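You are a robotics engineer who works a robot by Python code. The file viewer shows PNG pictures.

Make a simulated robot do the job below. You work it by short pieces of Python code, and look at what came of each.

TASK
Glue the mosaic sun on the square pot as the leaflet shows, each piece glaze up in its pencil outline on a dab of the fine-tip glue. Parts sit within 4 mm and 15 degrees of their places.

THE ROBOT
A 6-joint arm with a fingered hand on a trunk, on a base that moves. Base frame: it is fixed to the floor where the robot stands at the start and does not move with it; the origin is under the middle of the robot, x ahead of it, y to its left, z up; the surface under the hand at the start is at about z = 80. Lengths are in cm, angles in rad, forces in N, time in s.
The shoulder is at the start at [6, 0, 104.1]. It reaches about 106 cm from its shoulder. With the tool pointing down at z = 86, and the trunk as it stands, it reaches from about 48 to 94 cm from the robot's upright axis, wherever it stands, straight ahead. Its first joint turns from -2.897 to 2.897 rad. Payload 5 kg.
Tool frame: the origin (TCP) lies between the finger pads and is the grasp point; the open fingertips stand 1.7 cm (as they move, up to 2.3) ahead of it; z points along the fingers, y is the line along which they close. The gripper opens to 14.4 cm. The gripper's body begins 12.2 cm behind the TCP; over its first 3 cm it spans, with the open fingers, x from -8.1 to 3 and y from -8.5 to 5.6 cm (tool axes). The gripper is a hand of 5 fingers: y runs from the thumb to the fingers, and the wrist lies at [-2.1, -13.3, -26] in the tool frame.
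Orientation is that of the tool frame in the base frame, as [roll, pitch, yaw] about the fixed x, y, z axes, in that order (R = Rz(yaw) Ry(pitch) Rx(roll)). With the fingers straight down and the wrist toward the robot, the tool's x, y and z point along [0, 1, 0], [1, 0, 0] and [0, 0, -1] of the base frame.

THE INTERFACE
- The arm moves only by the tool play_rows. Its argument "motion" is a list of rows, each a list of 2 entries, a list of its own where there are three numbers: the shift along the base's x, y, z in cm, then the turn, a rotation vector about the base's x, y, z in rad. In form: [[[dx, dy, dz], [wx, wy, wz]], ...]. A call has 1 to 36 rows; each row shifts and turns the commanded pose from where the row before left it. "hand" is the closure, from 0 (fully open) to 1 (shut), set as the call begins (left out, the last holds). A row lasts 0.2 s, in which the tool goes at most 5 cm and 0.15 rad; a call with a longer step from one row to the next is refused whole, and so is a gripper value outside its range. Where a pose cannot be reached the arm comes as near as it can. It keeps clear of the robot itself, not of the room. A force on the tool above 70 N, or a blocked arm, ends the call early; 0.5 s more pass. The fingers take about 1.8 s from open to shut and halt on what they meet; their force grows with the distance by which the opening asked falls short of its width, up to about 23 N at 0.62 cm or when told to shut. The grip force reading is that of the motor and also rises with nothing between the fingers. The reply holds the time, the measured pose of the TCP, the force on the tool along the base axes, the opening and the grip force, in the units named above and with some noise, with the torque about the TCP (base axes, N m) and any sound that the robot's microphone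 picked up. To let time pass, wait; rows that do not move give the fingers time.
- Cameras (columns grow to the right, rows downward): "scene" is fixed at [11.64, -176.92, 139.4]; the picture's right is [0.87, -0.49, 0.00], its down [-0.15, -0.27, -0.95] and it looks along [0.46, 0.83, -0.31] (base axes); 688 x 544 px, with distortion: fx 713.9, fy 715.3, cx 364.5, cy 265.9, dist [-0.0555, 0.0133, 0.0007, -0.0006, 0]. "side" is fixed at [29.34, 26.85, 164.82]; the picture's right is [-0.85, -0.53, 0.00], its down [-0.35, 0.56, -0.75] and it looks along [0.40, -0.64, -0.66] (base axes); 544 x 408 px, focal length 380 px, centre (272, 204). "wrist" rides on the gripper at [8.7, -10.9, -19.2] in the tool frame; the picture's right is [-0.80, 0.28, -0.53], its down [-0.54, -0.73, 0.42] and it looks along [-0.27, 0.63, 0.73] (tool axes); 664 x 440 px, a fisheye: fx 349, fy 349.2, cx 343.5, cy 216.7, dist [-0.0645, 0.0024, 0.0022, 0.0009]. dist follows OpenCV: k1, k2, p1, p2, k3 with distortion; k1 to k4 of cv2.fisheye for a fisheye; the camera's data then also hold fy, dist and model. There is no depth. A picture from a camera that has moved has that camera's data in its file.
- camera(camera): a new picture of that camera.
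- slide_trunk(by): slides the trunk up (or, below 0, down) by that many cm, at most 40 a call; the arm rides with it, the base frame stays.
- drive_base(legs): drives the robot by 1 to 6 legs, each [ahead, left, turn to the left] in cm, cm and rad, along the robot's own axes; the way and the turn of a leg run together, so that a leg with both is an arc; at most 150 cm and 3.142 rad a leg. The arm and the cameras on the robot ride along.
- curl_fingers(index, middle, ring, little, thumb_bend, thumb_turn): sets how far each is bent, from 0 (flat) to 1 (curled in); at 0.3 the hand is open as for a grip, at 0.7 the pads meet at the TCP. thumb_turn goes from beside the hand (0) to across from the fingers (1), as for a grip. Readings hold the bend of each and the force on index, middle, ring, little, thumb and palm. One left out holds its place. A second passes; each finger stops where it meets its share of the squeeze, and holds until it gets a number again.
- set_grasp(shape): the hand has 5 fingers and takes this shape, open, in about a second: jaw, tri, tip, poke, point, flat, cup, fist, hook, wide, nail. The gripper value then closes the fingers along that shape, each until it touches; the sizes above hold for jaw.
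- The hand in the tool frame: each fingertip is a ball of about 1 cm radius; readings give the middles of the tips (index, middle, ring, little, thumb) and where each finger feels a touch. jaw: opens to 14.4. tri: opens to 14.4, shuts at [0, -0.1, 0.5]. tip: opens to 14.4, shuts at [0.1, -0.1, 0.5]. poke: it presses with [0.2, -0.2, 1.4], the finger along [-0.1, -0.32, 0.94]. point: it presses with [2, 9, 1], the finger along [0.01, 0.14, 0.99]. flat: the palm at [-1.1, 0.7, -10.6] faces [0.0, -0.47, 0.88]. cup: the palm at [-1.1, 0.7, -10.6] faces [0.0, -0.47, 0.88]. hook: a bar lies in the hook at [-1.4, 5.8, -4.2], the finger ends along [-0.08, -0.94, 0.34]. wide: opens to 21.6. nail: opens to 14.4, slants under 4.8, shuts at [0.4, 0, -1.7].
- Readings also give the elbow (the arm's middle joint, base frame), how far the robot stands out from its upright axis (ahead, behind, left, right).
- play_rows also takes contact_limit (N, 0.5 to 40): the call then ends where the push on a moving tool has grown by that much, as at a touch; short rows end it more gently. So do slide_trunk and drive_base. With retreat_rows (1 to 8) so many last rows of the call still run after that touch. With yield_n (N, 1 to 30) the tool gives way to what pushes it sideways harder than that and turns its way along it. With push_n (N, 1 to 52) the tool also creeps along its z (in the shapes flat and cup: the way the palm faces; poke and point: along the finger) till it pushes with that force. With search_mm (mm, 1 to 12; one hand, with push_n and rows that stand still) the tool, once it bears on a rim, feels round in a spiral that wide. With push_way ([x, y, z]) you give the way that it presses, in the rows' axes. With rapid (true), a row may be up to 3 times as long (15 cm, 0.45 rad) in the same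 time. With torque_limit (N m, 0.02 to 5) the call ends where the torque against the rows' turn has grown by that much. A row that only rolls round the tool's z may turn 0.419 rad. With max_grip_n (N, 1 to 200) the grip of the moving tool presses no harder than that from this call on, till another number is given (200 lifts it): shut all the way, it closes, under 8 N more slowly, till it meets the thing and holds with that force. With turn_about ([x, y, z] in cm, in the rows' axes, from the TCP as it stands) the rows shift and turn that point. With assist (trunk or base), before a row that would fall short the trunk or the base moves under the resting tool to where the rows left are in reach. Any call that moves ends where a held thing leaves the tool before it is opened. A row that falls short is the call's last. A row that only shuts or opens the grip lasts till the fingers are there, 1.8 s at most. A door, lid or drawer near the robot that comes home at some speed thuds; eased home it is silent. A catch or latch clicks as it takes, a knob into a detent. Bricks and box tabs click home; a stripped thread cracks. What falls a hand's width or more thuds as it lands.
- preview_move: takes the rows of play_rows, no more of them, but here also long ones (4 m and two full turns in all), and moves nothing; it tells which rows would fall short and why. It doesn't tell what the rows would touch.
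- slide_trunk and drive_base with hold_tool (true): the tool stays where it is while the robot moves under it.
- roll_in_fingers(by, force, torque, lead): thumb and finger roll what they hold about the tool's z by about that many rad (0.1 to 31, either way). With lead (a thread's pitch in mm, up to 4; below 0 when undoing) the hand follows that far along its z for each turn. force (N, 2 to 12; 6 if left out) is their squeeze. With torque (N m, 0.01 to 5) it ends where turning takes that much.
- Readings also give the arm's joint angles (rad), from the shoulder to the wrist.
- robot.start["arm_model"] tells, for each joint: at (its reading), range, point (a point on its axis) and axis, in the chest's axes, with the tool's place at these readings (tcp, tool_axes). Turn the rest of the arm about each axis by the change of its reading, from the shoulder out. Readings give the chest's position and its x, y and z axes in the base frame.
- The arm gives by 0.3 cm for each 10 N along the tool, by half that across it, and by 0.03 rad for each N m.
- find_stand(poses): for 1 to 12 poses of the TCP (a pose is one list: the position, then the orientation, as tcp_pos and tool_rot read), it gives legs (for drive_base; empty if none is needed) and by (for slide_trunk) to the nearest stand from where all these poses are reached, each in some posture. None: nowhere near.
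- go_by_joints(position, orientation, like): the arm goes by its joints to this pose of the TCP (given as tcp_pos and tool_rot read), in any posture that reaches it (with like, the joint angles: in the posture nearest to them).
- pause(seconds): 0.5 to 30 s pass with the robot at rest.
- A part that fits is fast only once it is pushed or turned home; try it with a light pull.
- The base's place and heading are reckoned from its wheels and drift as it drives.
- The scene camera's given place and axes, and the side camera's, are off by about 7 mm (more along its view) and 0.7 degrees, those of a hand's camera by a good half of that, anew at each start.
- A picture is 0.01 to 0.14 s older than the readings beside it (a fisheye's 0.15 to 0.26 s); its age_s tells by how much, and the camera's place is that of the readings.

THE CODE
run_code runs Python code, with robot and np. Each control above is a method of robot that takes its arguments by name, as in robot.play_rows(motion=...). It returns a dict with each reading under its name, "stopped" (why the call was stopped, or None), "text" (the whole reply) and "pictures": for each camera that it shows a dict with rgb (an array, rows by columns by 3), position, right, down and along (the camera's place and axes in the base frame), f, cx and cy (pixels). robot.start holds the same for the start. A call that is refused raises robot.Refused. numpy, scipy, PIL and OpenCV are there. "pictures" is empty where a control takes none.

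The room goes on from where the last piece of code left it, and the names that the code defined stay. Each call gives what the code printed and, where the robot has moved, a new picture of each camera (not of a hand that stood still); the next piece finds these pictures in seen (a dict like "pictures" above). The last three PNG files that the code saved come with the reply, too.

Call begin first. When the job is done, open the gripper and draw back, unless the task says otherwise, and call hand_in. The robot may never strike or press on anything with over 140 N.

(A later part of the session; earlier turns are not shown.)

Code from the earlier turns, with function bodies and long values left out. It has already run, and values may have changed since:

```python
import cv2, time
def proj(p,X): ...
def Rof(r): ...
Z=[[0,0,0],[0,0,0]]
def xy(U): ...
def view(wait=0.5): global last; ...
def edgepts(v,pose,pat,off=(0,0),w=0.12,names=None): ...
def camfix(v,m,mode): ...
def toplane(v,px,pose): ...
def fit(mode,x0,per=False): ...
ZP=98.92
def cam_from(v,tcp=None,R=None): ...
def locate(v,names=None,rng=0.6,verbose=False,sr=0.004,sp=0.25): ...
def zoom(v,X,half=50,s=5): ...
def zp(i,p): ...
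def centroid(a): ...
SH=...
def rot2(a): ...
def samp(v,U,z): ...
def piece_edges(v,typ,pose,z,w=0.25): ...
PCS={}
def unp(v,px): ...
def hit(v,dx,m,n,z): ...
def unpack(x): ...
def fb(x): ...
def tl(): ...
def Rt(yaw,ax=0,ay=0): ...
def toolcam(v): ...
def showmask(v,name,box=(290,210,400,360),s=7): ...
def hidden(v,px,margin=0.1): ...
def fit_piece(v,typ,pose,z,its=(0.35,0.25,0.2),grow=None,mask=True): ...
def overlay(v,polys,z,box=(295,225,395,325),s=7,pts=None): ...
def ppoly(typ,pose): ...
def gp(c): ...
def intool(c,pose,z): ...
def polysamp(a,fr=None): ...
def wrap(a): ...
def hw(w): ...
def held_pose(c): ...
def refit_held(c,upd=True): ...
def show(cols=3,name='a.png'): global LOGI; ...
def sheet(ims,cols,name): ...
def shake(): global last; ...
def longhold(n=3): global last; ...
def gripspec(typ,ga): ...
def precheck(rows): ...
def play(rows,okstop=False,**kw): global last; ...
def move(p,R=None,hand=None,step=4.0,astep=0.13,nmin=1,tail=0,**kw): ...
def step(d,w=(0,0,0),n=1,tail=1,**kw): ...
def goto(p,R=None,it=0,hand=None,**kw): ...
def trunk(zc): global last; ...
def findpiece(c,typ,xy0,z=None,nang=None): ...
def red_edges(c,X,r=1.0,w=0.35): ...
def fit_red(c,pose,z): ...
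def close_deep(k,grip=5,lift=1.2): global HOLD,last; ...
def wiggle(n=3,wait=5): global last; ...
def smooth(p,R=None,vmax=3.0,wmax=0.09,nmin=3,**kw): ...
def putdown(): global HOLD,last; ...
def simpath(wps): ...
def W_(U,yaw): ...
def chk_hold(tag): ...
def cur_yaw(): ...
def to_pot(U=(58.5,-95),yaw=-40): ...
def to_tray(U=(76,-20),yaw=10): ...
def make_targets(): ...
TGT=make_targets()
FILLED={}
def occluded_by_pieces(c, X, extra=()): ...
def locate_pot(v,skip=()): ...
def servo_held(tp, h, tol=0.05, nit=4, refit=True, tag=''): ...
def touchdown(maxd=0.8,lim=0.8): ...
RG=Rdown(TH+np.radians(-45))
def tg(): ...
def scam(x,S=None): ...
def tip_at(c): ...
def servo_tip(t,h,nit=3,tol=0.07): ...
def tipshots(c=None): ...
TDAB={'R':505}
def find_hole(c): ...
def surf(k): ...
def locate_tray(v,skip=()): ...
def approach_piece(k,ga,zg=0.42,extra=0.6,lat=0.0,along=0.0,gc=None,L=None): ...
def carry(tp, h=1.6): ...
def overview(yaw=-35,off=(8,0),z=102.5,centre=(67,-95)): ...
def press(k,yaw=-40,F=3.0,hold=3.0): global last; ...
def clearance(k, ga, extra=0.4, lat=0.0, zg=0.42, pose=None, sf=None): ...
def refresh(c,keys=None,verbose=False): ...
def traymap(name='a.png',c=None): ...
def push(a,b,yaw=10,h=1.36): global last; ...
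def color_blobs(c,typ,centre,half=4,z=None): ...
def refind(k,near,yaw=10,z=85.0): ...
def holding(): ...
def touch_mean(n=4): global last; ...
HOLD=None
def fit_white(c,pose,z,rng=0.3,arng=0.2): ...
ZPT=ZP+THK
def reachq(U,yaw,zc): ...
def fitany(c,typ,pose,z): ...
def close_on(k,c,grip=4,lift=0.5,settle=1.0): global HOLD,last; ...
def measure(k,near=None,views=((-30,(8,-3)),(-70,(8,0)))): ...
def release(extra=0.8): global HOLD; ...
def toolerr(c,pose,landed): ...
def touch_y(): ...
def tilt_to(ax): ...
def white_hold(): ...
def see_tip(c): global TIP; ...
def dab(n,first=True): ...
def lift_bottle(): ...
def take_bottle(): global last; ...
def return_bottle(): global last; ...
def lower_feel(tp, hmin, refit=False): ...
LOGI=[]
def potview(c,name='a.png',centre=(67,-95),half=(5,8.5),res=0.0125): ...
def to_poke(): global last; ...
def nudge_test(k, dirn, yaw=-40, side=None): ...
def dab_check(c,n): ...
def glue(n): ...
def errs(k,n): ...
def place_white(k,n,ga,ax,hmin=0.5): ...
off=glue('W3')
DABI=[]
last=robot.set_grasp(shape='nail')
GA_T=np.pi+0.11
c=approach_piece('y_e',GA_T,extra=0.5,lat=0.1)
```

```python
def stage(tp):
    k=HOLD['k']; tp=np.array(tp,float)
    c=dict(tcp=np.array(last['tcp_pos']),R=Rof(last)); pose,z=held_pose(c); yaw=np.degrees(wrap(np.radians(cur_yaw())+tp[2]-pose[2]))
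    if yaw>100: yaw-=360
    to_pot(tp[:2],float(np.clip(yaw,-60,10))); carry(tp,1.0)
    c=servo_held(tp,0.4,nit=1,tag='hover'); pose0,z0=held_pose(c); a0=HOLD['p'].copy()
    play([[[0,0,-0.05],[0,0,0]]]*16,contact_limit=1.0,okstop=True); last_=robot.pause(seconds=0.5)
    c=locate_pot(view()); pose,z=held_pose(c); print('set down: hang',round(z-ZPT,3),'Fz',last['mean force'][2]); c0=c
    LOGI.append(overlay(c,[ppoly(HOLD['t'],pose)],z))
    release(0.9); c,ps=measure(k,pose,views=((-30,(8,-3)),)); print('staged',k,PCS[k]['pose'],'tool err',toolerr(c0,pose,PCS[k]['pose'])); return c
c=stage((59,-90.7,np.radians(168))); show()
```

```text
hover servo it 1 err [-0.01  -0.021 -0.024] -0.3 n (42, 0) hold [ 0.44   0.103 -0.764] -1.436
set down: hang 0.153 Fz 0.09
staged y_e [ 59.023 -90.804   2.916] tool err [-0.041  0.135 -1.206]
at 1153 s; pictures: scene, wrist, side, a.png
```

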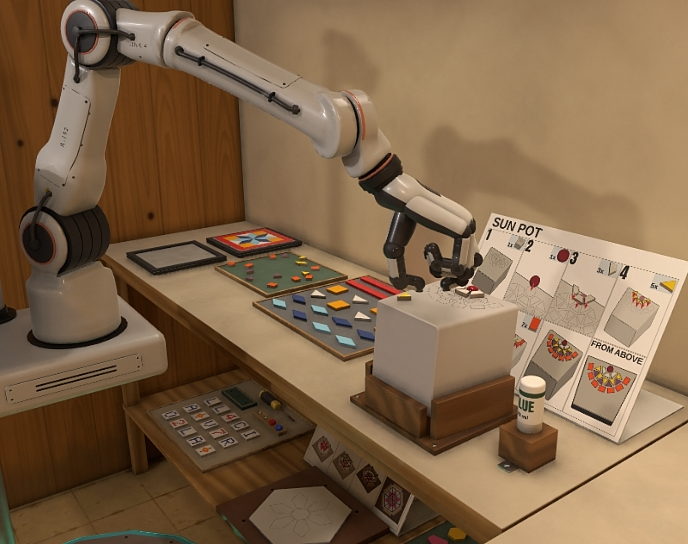

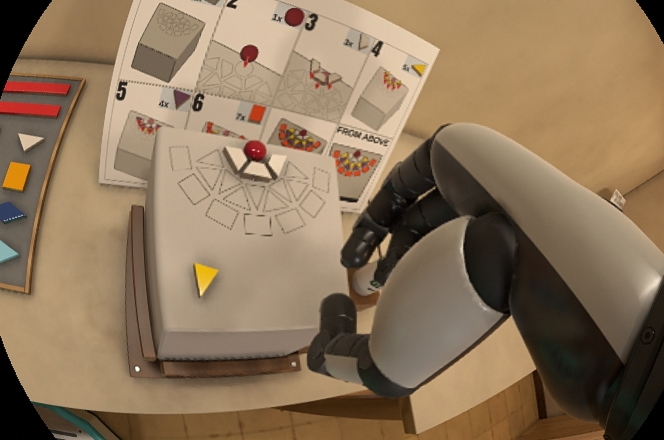

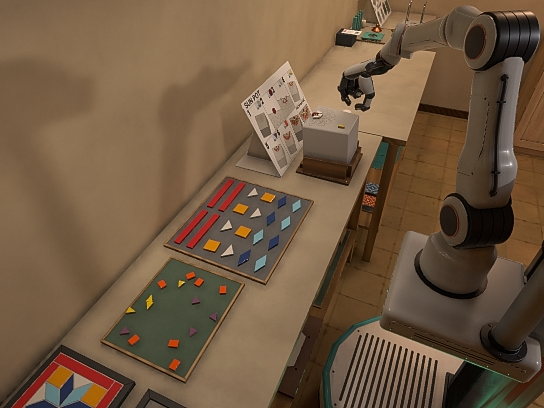

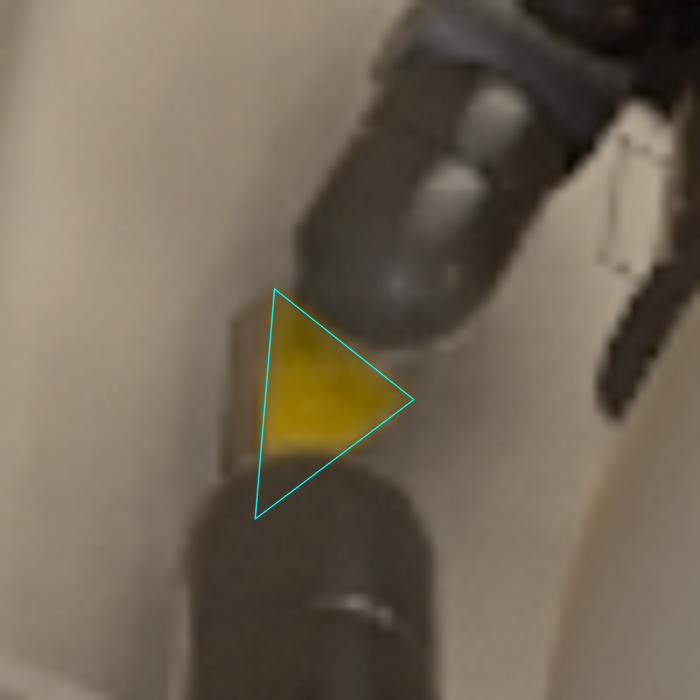

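```python
HZ=-0.63
def close_on(k,c,grip=4,lift=0.5,settle=1.0):
    global last,HOLD
    pc=PCS[k]; it=intool(c,pc['pose'],surf(k)[1]); HOLD=dict(k=k,t=pc['t'],p=it[:3].copy(),a=it[3],pre=it.copy()); print('before',it)
    play([Z]*3,hand=1.0,max_grip_n=grip,okstop=True)
    step((0,0,lift),n=6,tail=0,okstop=True)
    if holding(): c=cam_from(view(settle))
    if not holding():
        tl(); print('LOST'); play([Z]*3,hand=hw(2.8)); step((0,0,1.0),n=2); HOLD=None; return False
    HOLD['p'][2]=max(HOLD['p'][2],HZ)
    HOLD['touch']=touch_mean(); print('touch',HOLD['touch'].ravel(),'w',last['width'])
    refit_held(c); pc['gone']=True; return holding()
def fetch(k,ga,tp,extra=0.5,lat=0.1,zg=0.42,along=0.0,test=2.0):
    global last
    pc=PCS[k]; yaw=np.degrees(wrap(pc['pose'][2]+ga)); print(k,'yaw',round(yaw),'reach',reachq([*pc['pose'][:2],84.5],yaw,96),'clear',clearance(k,ga,extra,lat,zg))
    if last['shape']!='nail': last=robot.set_grasp(shape='nail')
    if last['chest position'][2]>100: to_tray((min(pc['pose'][0],80),min(pc['pose'][1],-14)),float(np.clip(yaw,-10,40)))
    c=approach_piece(k,ga,zg=zg,extra=extra,lat=lat,along=along)
    if not close_on(k,c,lift=0.5,settle=test): raise RuntimeError('pick failed')
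    T=HOLD['touch']
    if pc['t'] in 'YP' and (T[:,0].min()<-0.05 or T[:,0].max()>0.8): raise RuntimeError('hold off centre')
    return stage(tp)
c=fetch('y_a',GA_T,(59,-95,np.radians(168))); show()
```

```text
y_a yaw 19 reach (np.float64(0.0), np.float64(1.23), np.float64(0.64)) clear (np.float64(0.1), 'y_c')
approach y_a it 2 err [-0.003  0.012  0.022] frac 0.91 n 2 pose [ 87.244 -10.791  -2.923]
before [ 0.231  0.217 -0.858 -1.478]
touch [ 0.287  0.995 -0.825  0.408 -1.228 -0.79 ] w 1.45
held [ 0.195  0.263 -0.628 -1.489] frac 0.47 rms 0.01 edges 3
hover servo it 1 err [ 0.137 -0.036  0.053] -2.0 n (96, 1) hold [ 0.332  0.264 -0.628] -1.412
set down: hang -0.061 Fz 0.86
staged y_a [ 58.746 -95.011   2.988] tool err [ 0.028 -0.103  1.198]
at 1202 s; pictures: scene, wrist, side, a.png
```

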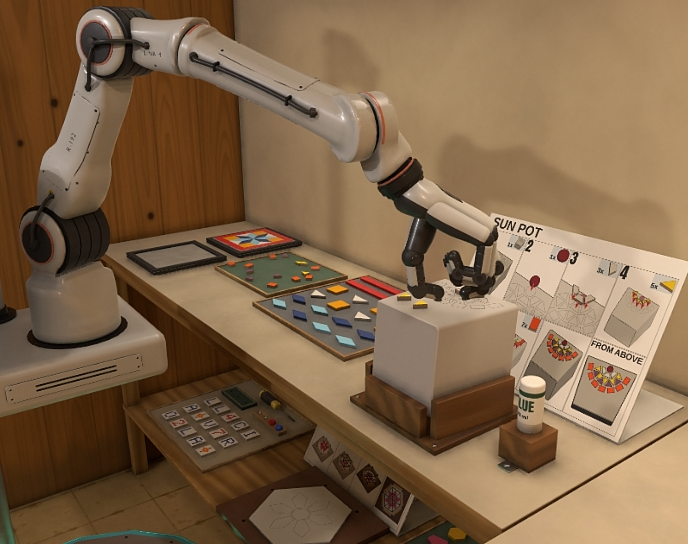

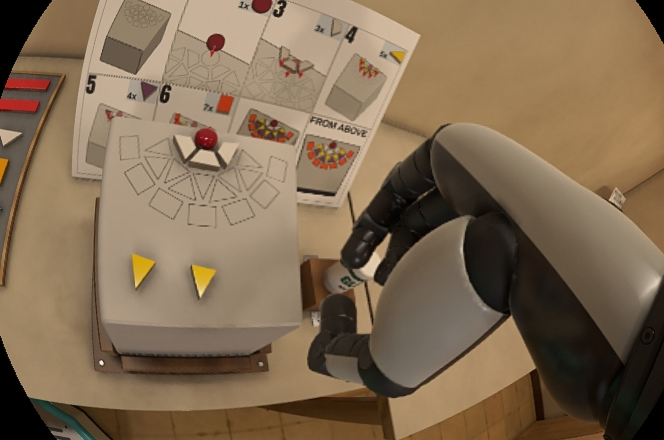

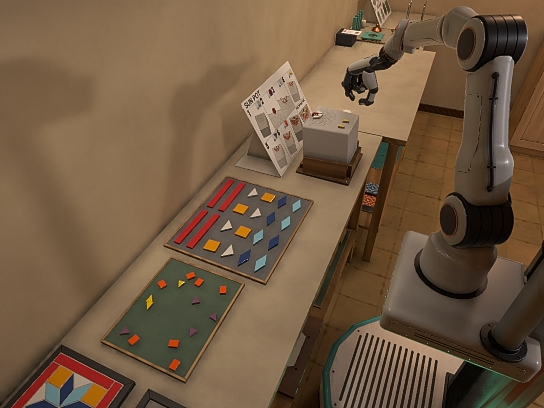

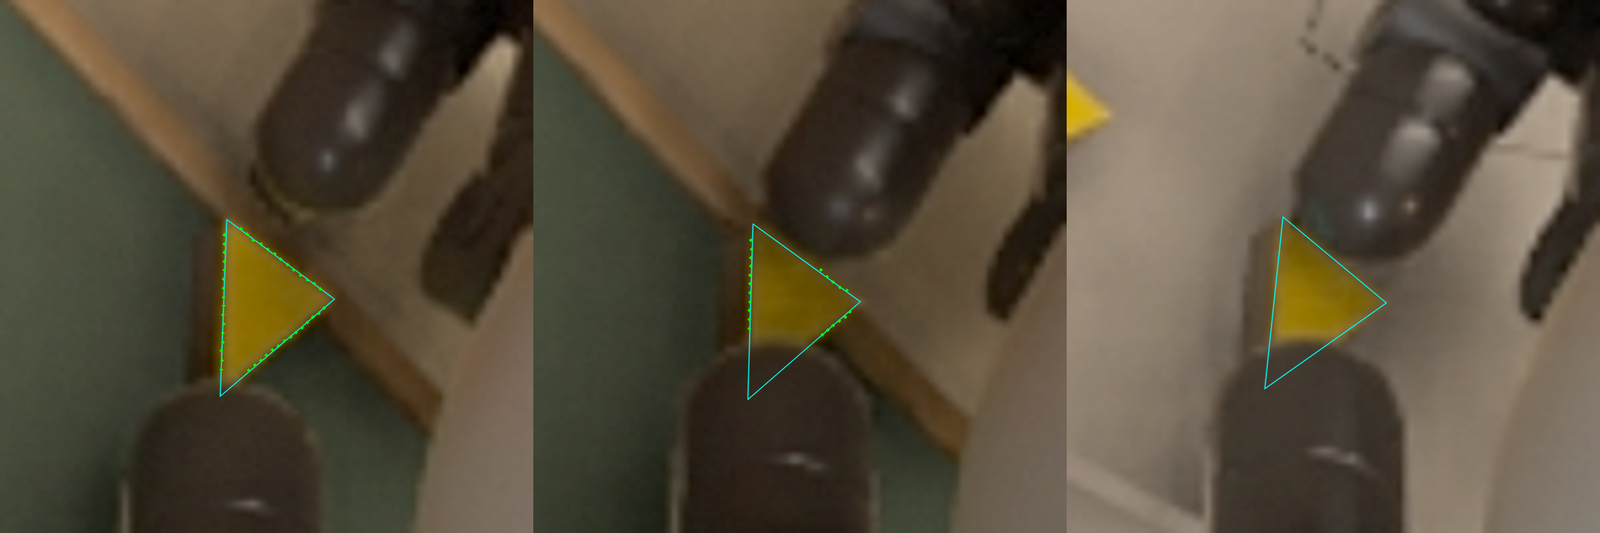

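```python
HZ=-0.68
def blend_hold(c):
    # picture fit at the usual hang, then shifted half way to where the nails feel it
    p=HOLD['p']; d=(HZ-p[2]); HOLD['p']=p+np.array([-0.45*d,0.59*d,d]); its=[]
    for cc in (c,cam_from(view())):
        pose,z=held_pose(cc); r=fitany(cc,HOLD['t'],pose,z)
        if r is not None and r['frac']>0.25 and r['rms']<0.04: its.append(intool(cc,r['pose'],z))
    if its: it=np.mean(its,0); HOLD['p']=it[:3]; HOLD['a']=it[3]
    else: print('no picture fit')
    yt=touch_y()-0.04; d=float(np.clip(0.5*(yt-HOLD['p'][1])/0.59,-0.15,0.15)); HOLD['p']=HOLD['p']+np.array([-0.45*d,0.59*d,d]); print('hold',HOLD['p'],round(HOLD['a'],3),len(its))
def stage(tp):
    k=HOLD['k']; tp=np.array(tp,float)
    c=dict(tcp=np.array(last['tcp_pos']),R=Rof(last)); pose,z=held_pose(c); yaw=np.degrees(wrap(np.radians(cur_yaw())+tp[2]-pose[2]))
    if yaw>100: yaw-=360
    to_pot(tp[:2],float(np.clip(yaw,-60,10))); carry(tp,0.8)
    blend_hold(cam_from(view()))
    c=servo_held(tp,0.3,nit=1,refit=False,tag='hover')
    play([[[0,0,-0.05],[0,0,0]]]*12,contact_limit=1.0,okstop=True)
    c=locate_pot(view()); pose,z=held_pose(c); print('set down: hang',round(z-ZPT,3),'Fz',last['mean force'][2]); c0=c
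    LOGI.append(overlay(c,[ppoly(HOLD['t'],pose)],z))
    release(0.9); c,ps=measure(k,pose,views=((-30,(8,-3)),)); print('staged',k,PCS[k]['pose'],'tool err',toolerr(c0,pose,PCS[k]['pose'])); return c
c=fetch('y_d',GA_T,(59,-99.3,np.radians(168)),extra=0.25,zg=0.48,along=-0.1); show()
```

```text
y_d yaw -74 reach (np.float64(0.0), np.float64(0.98), np.float64(1.91)) clear (np.float64(0.11), 'o_e')
approach y_d it 2 err [0.008 0.012 0.044] frac 0.94 n 2 pose [ 80.698 -23.076   1.767]
before [ 0.226  0.304 -0.817 -1.468]
touch [ 0.15   0.893 -0.703  0.41  -1.33  -0.812] w 1.31
held [ 0.256  0.194 -0.684 -1.461] frac 0.51 rms 0.014 edges 3
touch [ 0.42   0.87  -0.694  0.46  -1.162 -0.706] y 0.208 was 0.204
hold [ 0.305  0.186 -0.71 ] -1.424 2
hover servo it 1 err [ 0.028 -0.048 -0.028] -0.3 n (182, 2) hold [ 0.305  0.186 -0.71 ] -1.424
set down: hang 0.069 Fz 0.11
staged y_d [ 59.006 -99.276   2.949] tool err [0.02  0.001 0.574]
at 1256 s; pictures: scene, wrist, side, a.png
```

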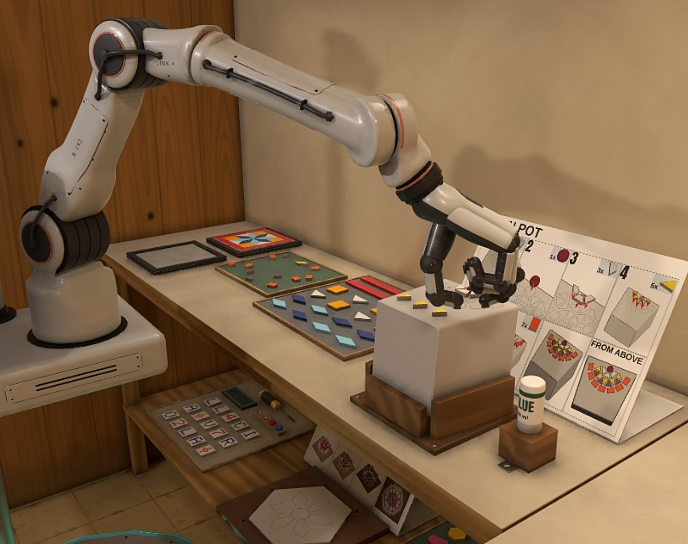

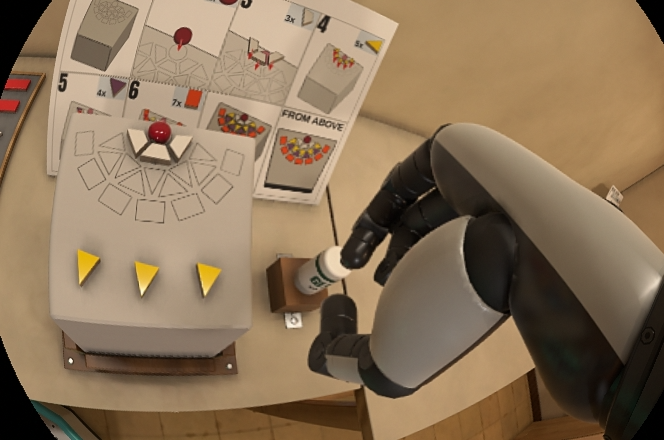

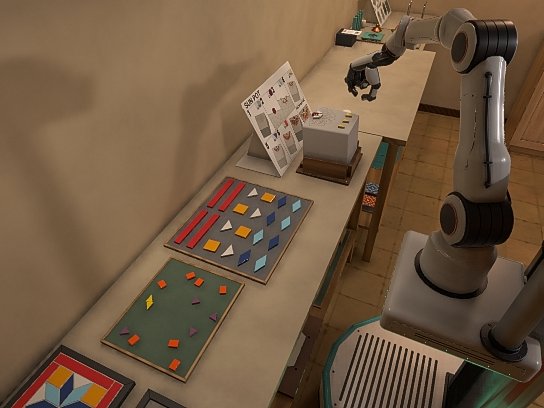

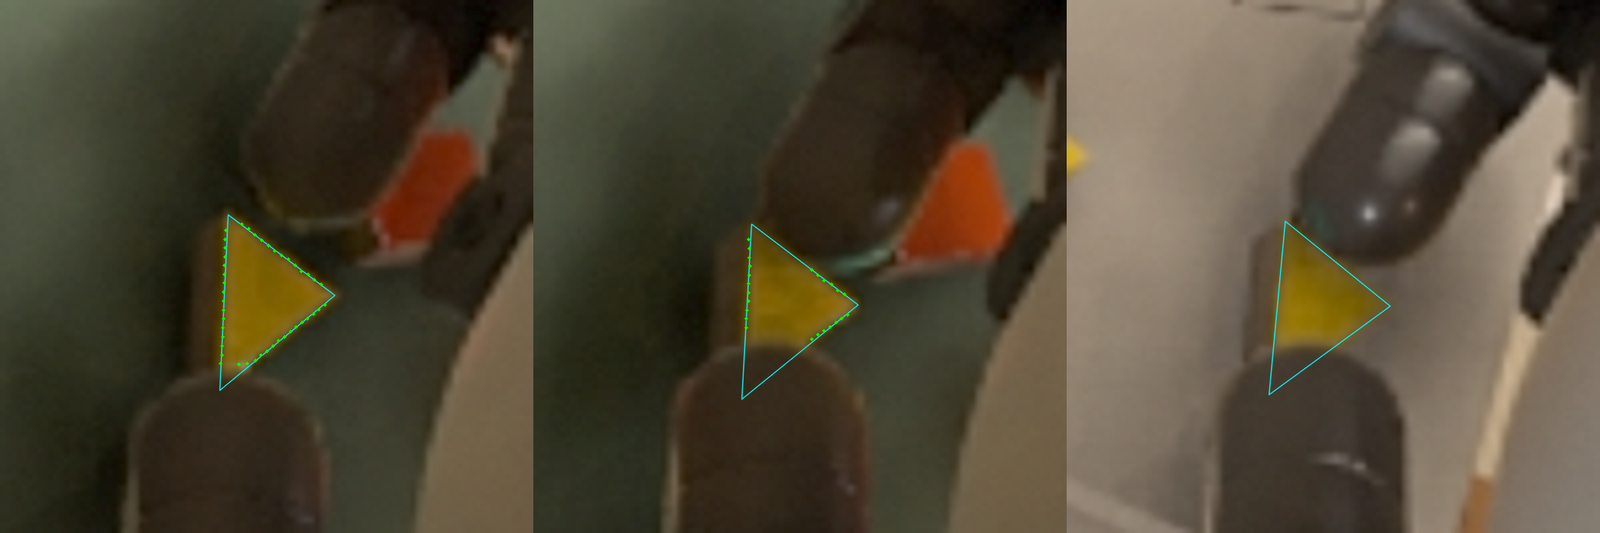

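```python
def lower_feel(tp,hmin,verbose=False):
    log=[]
    for i in range(10):
        c=locate_pot(view()); chk_hold('lower'); pose,z=held_pose(c); h=z-ZPT; Fz=last['mean force'][2]; e=tp[:2]-pose[:2]
        log.append((round(float(h),2),Fz,round(float(np.linalg.norm(e)),2)))
        if Fz>0.8: step(xy([0.7*e[0],0.7*e[1],0.1])); hmin=h+0.1; continue
        if (h<hmin+0.06 and np.linalg.norm(e)<0.06) or i==9: break
        step(xy([0.75*e[0],0.75*e[1],-np.clip(h-hmin,-0.1,0.2)]))
    print('lower',log,'n',c['n']); return c
def place(k,n,ga,ax=None,hmin=0.25,lat=0.1,extra=0.5,tp=None,opening=0.7):
    pc=PCS[k]; tp=(TGT[n] if tp is None else tp).copy()
    yaw=np.degrees(wrap(pc['pose'][2]+ga)); yaw=yaw-360 if yaw>100 else yaw
    smooth(*W_((61,-98,103),float(np.clip(yaw,-100,0))),hand=hw(2.5),vmax=4.8,wmax=0.14)
    c=approach_piece(k,ga,extra=extra,lat=lat)
    if not close_on(k,c,lift=0.5,settle=0.6): raise RuntimeError('pick failed')
    if pc['t']=='O': 
        pose,z=held_pose(c)
        if abs(wrap(tp[2]-pose[2]))>np.pi/2 and tp is None: tp[2]+=np.pi
    carry(tp,1.1)
    if ax is not None: tilt_to(ax)
    blend_hold(cam_from(view()))
    c=servo_held(tp,0.75,refit=False,nit=1,tag='hover'); c=lower_feel(tp,hmin); pose,z=held_pose(c); c0=c
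    LOGI.append(overlay(c,[ppoly(pc['t'],pose),(ppoly(pc['t'],tp),ZP,(255,0,255))],z))
    if np.linalg.norm(tp[:2]-pose[:2])>0.13 or z-ZPT>0.6: raise RuntimeError('not aligned; still holding')
    release(opening); FILLED[n]=k; print('released',round(last['clock']-TDAB[n]))
    c,ps=measure(k,pose,views=((-30,(8,-5)),)); print(n,'ERR mm,deg',errs(k,n),'tool',toolerr(c0,pose,pc['pose'])); return c
def finish_imgs(c):
    global DABI,LOGI
    potview(c)
    ims=[cv2.resize(a,(400,400)) for a in DABI[::2]+LOGI]; sheet(ims,min(4,len(ims)),'b.png'); DABI=[]; LOGI=[]
off=glue('Y3')
if off is not None: c=place('y_a','Y3',GA_T); finish_imgs(c)
```

```text
tip not seen 0.8
dab Y3 err [ 0.012 -0.038  0.019] tip height at stop -0.14 stopped True t 1278.5
dab seen Y3 off [ 0.027 -0.188] area 0.39 contrast 1.11
bottle seat dz 0.0 hole err [ 0.021 -0.065]
approach y_a it 2 err [0.034 0.006 0.047] frac 0.94 n (100, 1) pose [ 58.788 -95.035   2.987]
before [ 0.212  0.246 -0.883 -1.453]
touch [ 0.232  0.865 -0.82   0.5   -1.208 -0.815] w 1.42
held [ 0.257  0.253 -0.68  -1.484] frac 0.49 rms 0.01 edges 3
touch [ 0.224  0.906 -0.818  0.506 -1.218 -0.806] y 0.198 was 0.275
hold [ 0.298  0.217 -0.778] -1.464 2
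hover servo it 1 err [ 0.001 -0.106 -0.055] 0.1 n (113, 1) hold [ 0.298  0.217 -0.778] -1.464
lower [(0.81, -0.06, 0.11), (0.52, -0.41, 0.04), (0.3, -0.11, 0.01)] n (104, 1)
released 40
Y3 ERR mm,deg [-0.3  0.2 -1.1] tool [ 0.033 -0.026 -1.099]
at 1321 s; pictures: scene, wrist, side, a.png, b.png
```

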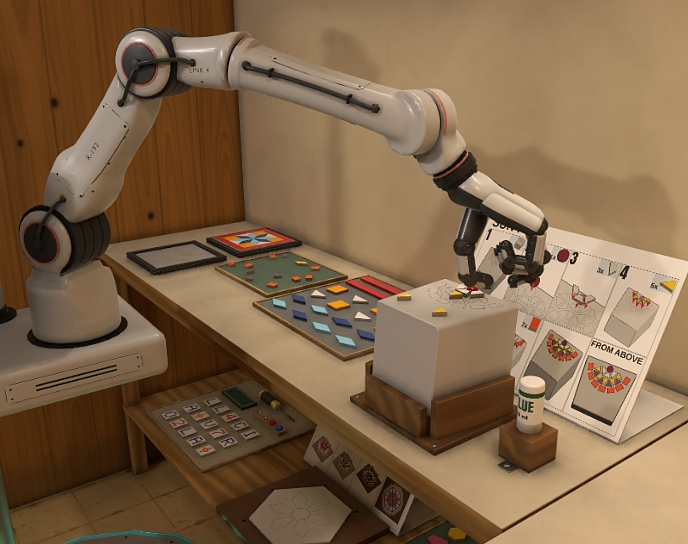

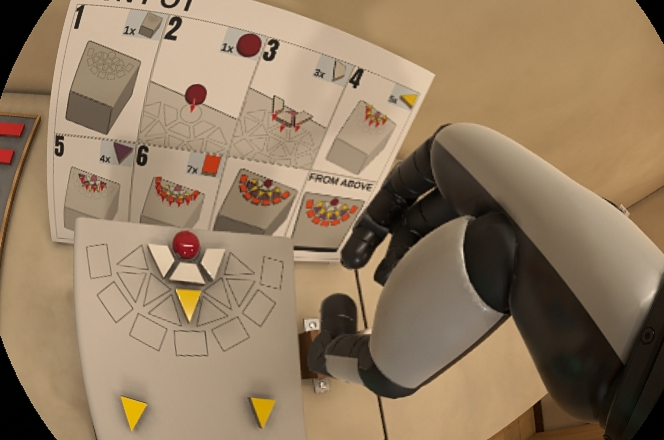

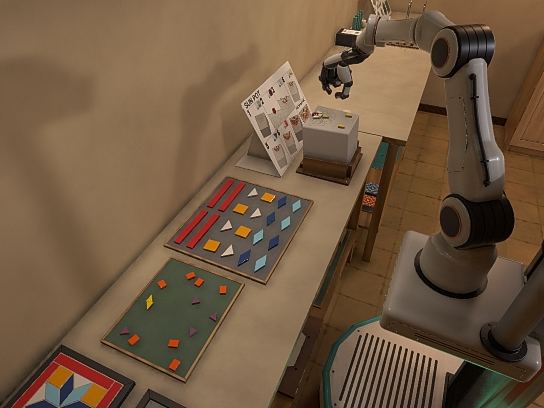

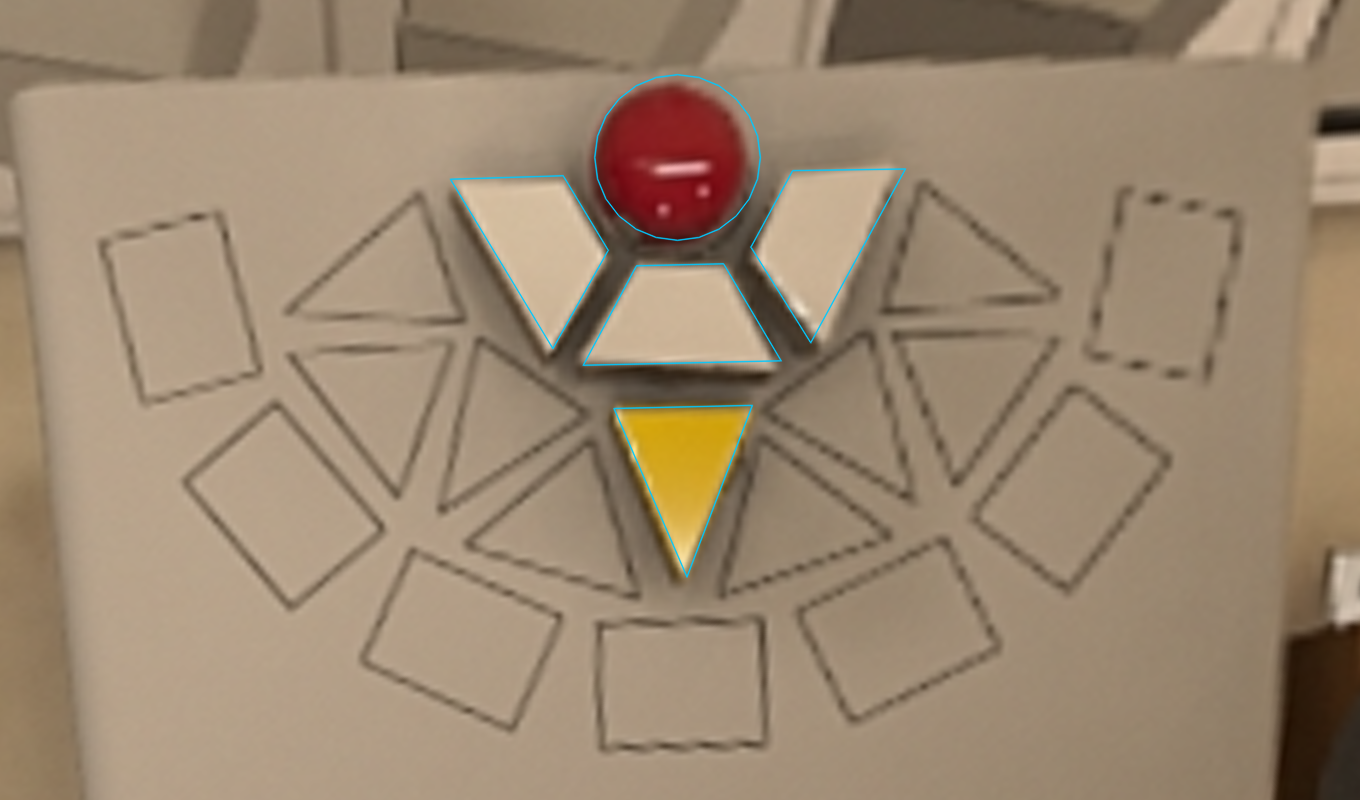

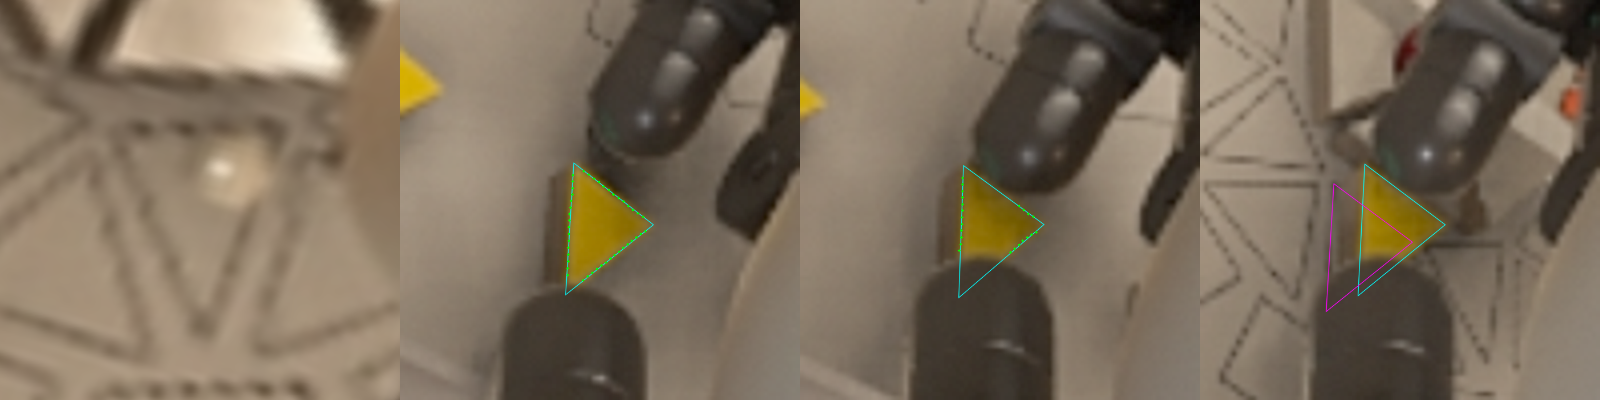

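```python
import inspect
to_poke(); r=press('y_a',hold=2.0)
print(r)
```

```text
press y_a height 0.87 force 3.3 at [ 0.181 -0.324  0.829] t 1329.9
None
at 1331 s; pictures: scene, wrist, side
```

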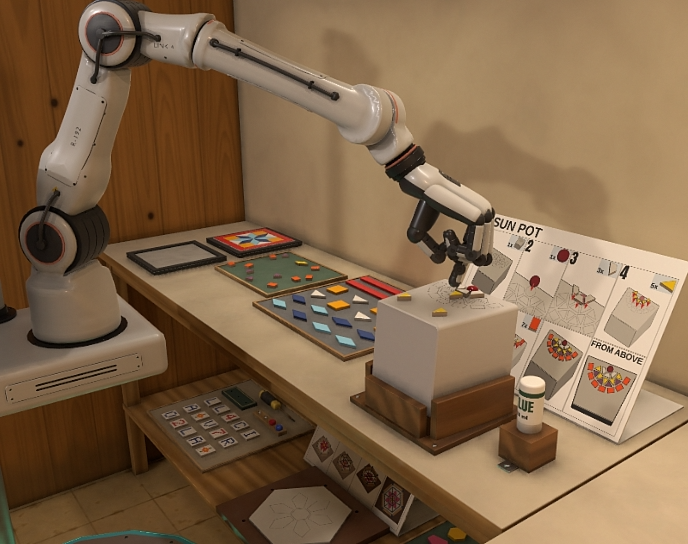

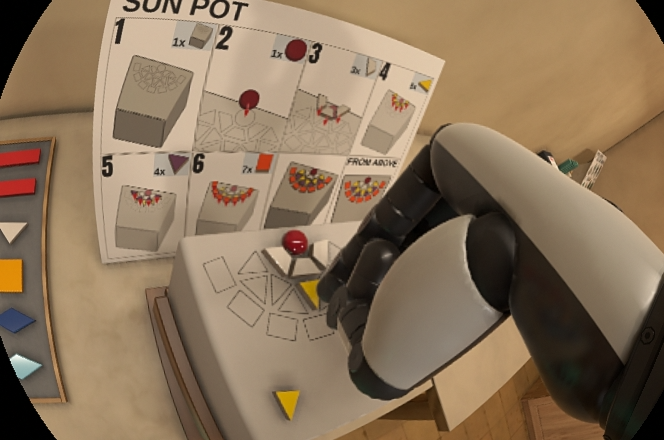

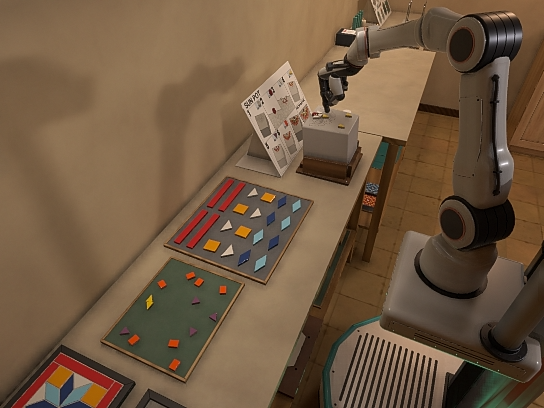

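```python
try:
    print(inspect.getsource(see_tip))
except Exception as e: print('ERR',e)
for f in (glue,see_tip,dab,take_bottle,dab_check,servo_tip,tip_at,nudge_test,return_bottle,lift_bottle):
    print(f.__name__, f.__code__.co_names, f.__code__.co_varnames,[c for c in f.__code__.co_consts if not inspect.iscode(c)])
```

```text
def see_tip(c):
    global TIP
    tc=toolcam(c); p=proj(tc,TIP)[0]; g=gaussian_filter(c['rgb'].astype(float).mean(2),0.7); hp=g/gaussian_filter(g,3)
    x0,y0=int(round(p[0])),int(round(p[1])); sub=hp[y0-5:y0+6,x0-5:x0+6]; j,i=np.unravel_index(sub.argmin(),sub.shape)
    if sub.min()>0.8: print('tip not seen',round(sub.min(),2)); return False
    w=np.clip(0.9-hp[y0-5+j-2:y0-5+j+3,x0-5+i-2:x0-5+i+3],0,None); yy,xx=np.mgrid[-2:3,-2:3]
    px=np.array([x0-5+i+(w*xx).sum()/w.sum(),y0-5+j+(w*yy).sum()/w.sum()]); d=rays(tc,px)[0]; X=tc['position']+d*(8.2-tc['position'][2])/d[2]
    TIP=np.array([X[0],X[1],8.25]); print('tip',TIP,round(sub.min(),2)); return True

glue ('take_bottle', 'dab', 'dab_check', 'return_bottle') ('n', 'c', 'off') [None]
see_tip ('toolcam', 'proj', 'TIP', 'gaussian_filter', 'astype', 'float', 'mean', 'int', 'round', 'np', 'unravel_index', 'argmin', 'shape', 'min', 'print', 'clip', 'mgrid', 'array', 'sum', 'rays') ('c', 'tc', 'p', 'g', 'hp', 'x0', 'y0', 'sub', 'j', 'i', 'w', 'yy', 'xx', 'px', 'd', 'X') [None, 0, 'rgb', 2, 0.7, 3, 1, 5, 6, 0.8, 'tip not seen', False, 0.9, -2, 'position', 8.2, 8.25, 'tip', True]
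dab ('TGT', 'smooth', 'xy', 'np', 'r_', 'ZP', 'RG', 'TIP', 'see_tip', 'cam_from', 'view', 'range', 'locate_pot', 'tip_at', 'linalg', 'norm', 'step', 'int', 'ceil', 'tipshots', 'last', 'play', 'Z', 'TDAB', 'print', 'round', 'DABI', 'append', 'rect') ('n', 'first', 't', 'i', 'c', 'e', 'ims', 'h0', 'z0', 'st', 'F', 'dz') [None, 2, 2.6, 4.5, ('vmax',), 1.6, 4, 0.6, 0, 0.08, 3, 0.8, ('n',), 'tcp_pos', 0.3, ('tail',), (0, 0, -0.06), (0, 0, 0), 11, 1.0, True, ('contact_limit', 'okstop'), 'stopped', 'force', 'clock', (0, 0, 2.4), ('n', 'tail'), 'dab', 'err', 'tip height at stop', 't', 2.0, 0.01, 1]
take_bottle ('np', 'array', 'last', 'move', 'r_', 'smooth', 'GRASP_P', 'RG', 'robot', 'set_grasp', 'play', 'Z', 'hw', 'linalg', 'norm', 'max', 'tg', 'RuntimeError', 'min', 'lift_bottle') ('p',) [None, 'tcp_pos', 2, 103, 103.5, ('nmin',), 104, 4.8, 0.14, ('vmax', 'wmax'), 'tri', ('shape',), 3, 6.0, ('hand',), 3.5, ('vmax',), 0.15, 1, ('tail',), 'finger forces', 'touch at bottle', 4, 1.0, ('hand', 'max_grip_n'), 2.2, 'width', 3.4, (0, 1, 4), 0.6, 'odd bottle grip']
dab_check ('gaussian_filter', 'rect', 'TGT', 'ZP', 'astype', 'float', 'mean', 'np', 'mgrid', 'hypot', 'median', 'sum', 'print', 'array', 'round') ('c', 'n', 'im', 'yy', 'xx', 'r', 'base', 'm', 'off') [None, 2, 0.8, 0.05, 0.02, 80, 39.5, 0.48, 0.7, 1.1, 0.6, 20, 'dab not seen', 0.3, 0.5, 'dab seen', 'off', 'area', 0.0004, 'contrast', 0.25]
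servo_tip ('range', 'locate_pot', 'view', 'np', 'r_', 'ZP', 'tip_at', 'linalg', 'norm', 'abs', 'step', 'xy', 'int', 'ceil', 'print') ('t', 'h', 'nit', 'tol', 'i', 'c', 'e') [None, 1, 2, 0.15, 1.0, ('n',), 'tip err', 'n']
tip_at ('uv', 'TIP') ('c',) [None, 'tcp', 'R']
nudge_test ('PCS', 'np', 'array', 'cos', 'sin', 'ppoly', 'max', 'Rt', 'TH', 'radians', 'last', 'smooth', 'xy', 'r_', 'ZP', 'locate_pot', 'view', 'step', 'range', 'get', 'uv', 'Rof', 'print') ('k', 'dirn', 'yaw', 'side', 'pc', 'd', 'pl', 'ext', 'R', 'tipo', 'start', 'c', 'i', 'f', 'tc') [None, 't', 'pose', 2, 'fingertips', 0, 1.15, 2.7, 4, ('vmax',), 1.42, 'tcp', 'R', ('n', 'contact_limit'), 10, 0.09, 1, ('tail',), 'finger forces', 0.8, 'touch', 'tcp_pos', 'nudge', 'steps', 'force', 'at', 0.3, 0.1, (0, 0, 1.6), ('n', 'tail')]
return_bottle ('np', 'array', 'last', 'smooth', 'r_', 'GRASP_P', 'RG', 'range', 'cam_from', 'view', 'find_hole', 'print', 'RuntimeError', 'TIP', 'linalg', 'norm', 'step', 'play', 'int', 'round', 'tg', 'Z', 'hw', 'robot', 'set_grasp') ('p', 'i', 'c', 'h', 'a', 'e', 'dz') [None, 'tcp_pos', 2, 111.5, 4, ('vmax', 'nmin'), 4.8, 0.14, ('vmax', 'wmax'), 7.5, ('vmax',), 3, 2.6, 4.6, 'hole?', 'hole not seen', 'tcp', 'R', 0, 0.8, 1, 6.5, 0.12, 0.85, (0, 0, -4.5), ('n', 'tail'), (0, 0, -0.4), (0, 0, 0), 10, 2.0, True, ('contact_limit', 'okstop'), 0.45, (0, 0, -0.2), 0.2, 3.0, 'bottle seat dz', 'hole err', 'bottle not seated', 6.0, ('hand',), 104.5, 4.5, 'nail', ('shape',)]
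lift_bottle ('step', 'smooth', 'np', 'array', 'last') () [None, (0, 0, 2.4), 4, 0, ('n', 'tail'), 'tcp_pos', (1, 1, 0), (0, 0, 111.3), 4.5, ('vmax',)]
at 1331 s; pictures: none, as the robot has not moved
```

```python
f=nudge_test('y_a',0.0)
c,ps=measure('y_a',views=((-30,(8,-5)),)); print(errs('y_a','Y3')); potview(c)
print(SH)
```

```text
nudge y_a steps 7 force 2.7 at [-1.345  0.009  0.87 ]
[-0.4  0.2 -1.6]
{'W': array([[-0.693, -0.545],
       [ 0.534, -1.237],
       [ 0.534,  1.237],
       [-0.693,  0.545]]), 'Y': array([[-0.708, -0.865],
       [ 1.417,  0.   ],
       [-0.708,  0.865]]), 'P': array([[-1.18 ,  0.   ],
       [ 0.59 , -1.172],
       [ 0.59 ,  1.172]]), 'O': array([[-0.79 , -1.073],
       [ 0.79 , -1.073],
       [ 0.79 ,  1.073],
       [-0.79 ,  1.073]]), 'R': array([[ 1.035, -0.   ],
       [ 1.   ,  0.268],
       [ 0.896,  0.518],
       [ 0.732,  0.732],
       [ 0.518,  0.896],
       [ 0.268,  1.   ],
       [ 0.   ,  1.035],
       [-0.268,  1.   ],
       [-0.518,  0.896],
       [-0.732,  0.732],
       [-0.896,  0.518],
       [-1.   ,  0.268],
       [-1.035,  0.   ],
       [-1.   , -0.268],
       [-0.896, -0.518],
       [-0.732, -0.732],
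       [-0.518, -0.896],
       [-0.268, -1.   ],
       [-0.   , -1.035],
       [ 0.268, -1.   ],
       [ 0.518, -0.896],
       [ 0.732, -0.732],
       [ 0.896, -0.518],
       [ 1.   , -0.268]])}
at 1342 s; pictures: scene, wrist, side, a.png
```

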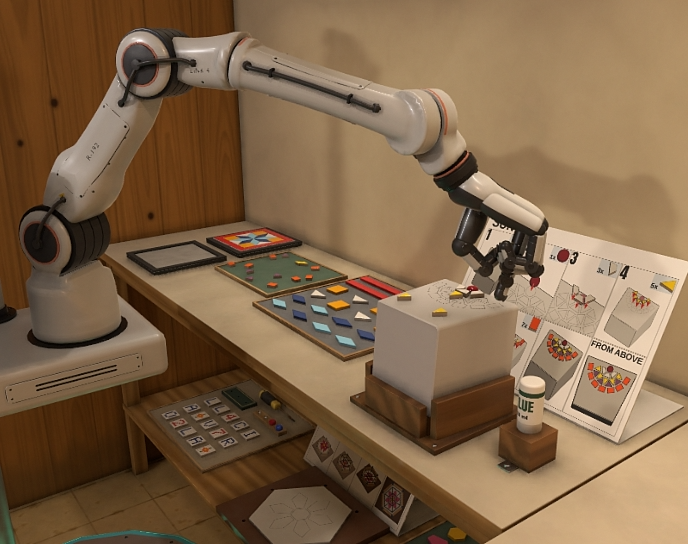

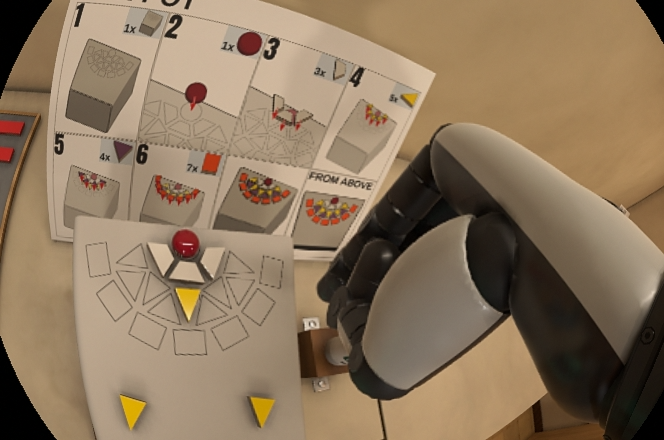

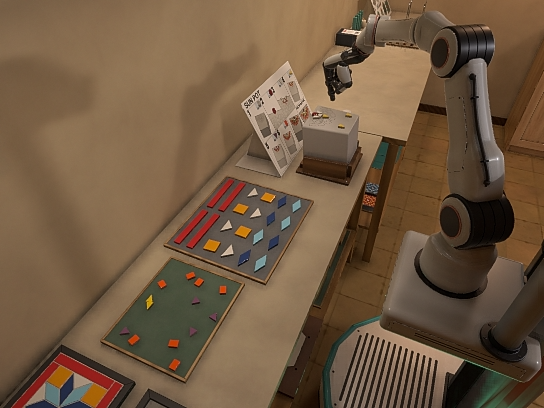

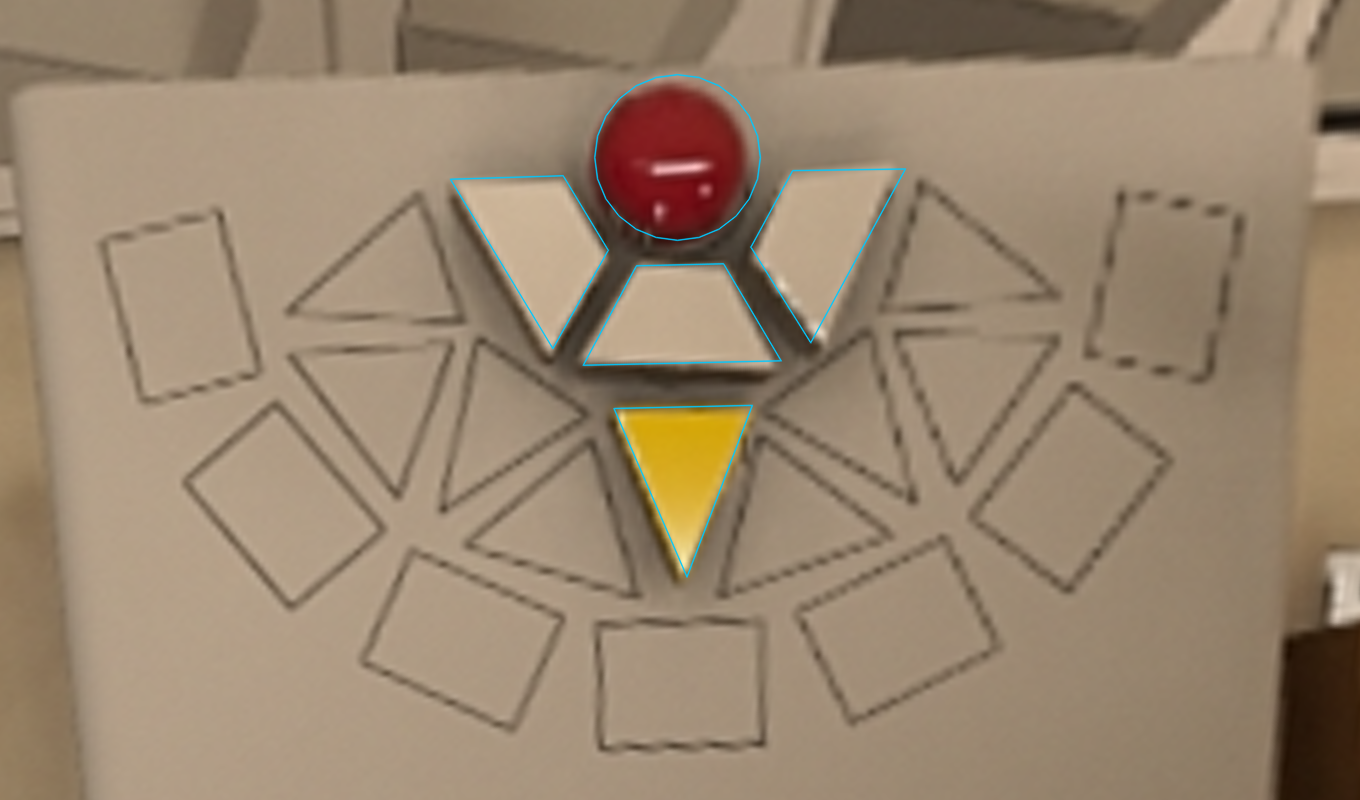

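```python
PCS['y_a']['fixed']=True
take_bottle()
TIP=np.array([0,0,8.25])
t=TGT['Y2']
smooth(xy(np.r_[t[:2],ZP+2.6])-RG@TIP,RG,vmax=4.5)
smooth(xy(np.r_[t[:2],ZP+1.6])-RG@TIP,RG)
c=locate_pot(view()); ims=tipshots(c); print(see_tip(c)); ims+=tipshots(c); sheet(ims,4,'a.png'); tg()
print(proj(toolcam(c),TIP), RG, last['fingertips'], last['width'])
```

```text
tip [0.011 0.107 8.25 ] 0.59
True
[ 77.54 -84.09 108.59] F [0.0, -0.25, -1.25] ff [2.0, 2.6, 0.0, 0.1, 4.3, 0.0] w 2.68 g 3.9 touch [[0.79, 1.5, 0.58], [-0.91, 1.71, 0.67], [-0.08, -1.66, 0.49]]
[[287.94  312.058]] [[ 0.617  0.787  0.   ]
 [ 0.787 -0.617  0.   ]
 [ 0.     0.    -1.   ]] [[1.26, 2.17, 0.71], [-1.16, 2.41, 0.6], [-3.46, -0.81, -8.82], [-5.25, -1.02, -9.59], [0.1, -2.61, 0.51]] 2.68
at 1358 s; pictures: scene, wrist, side, a.png
```

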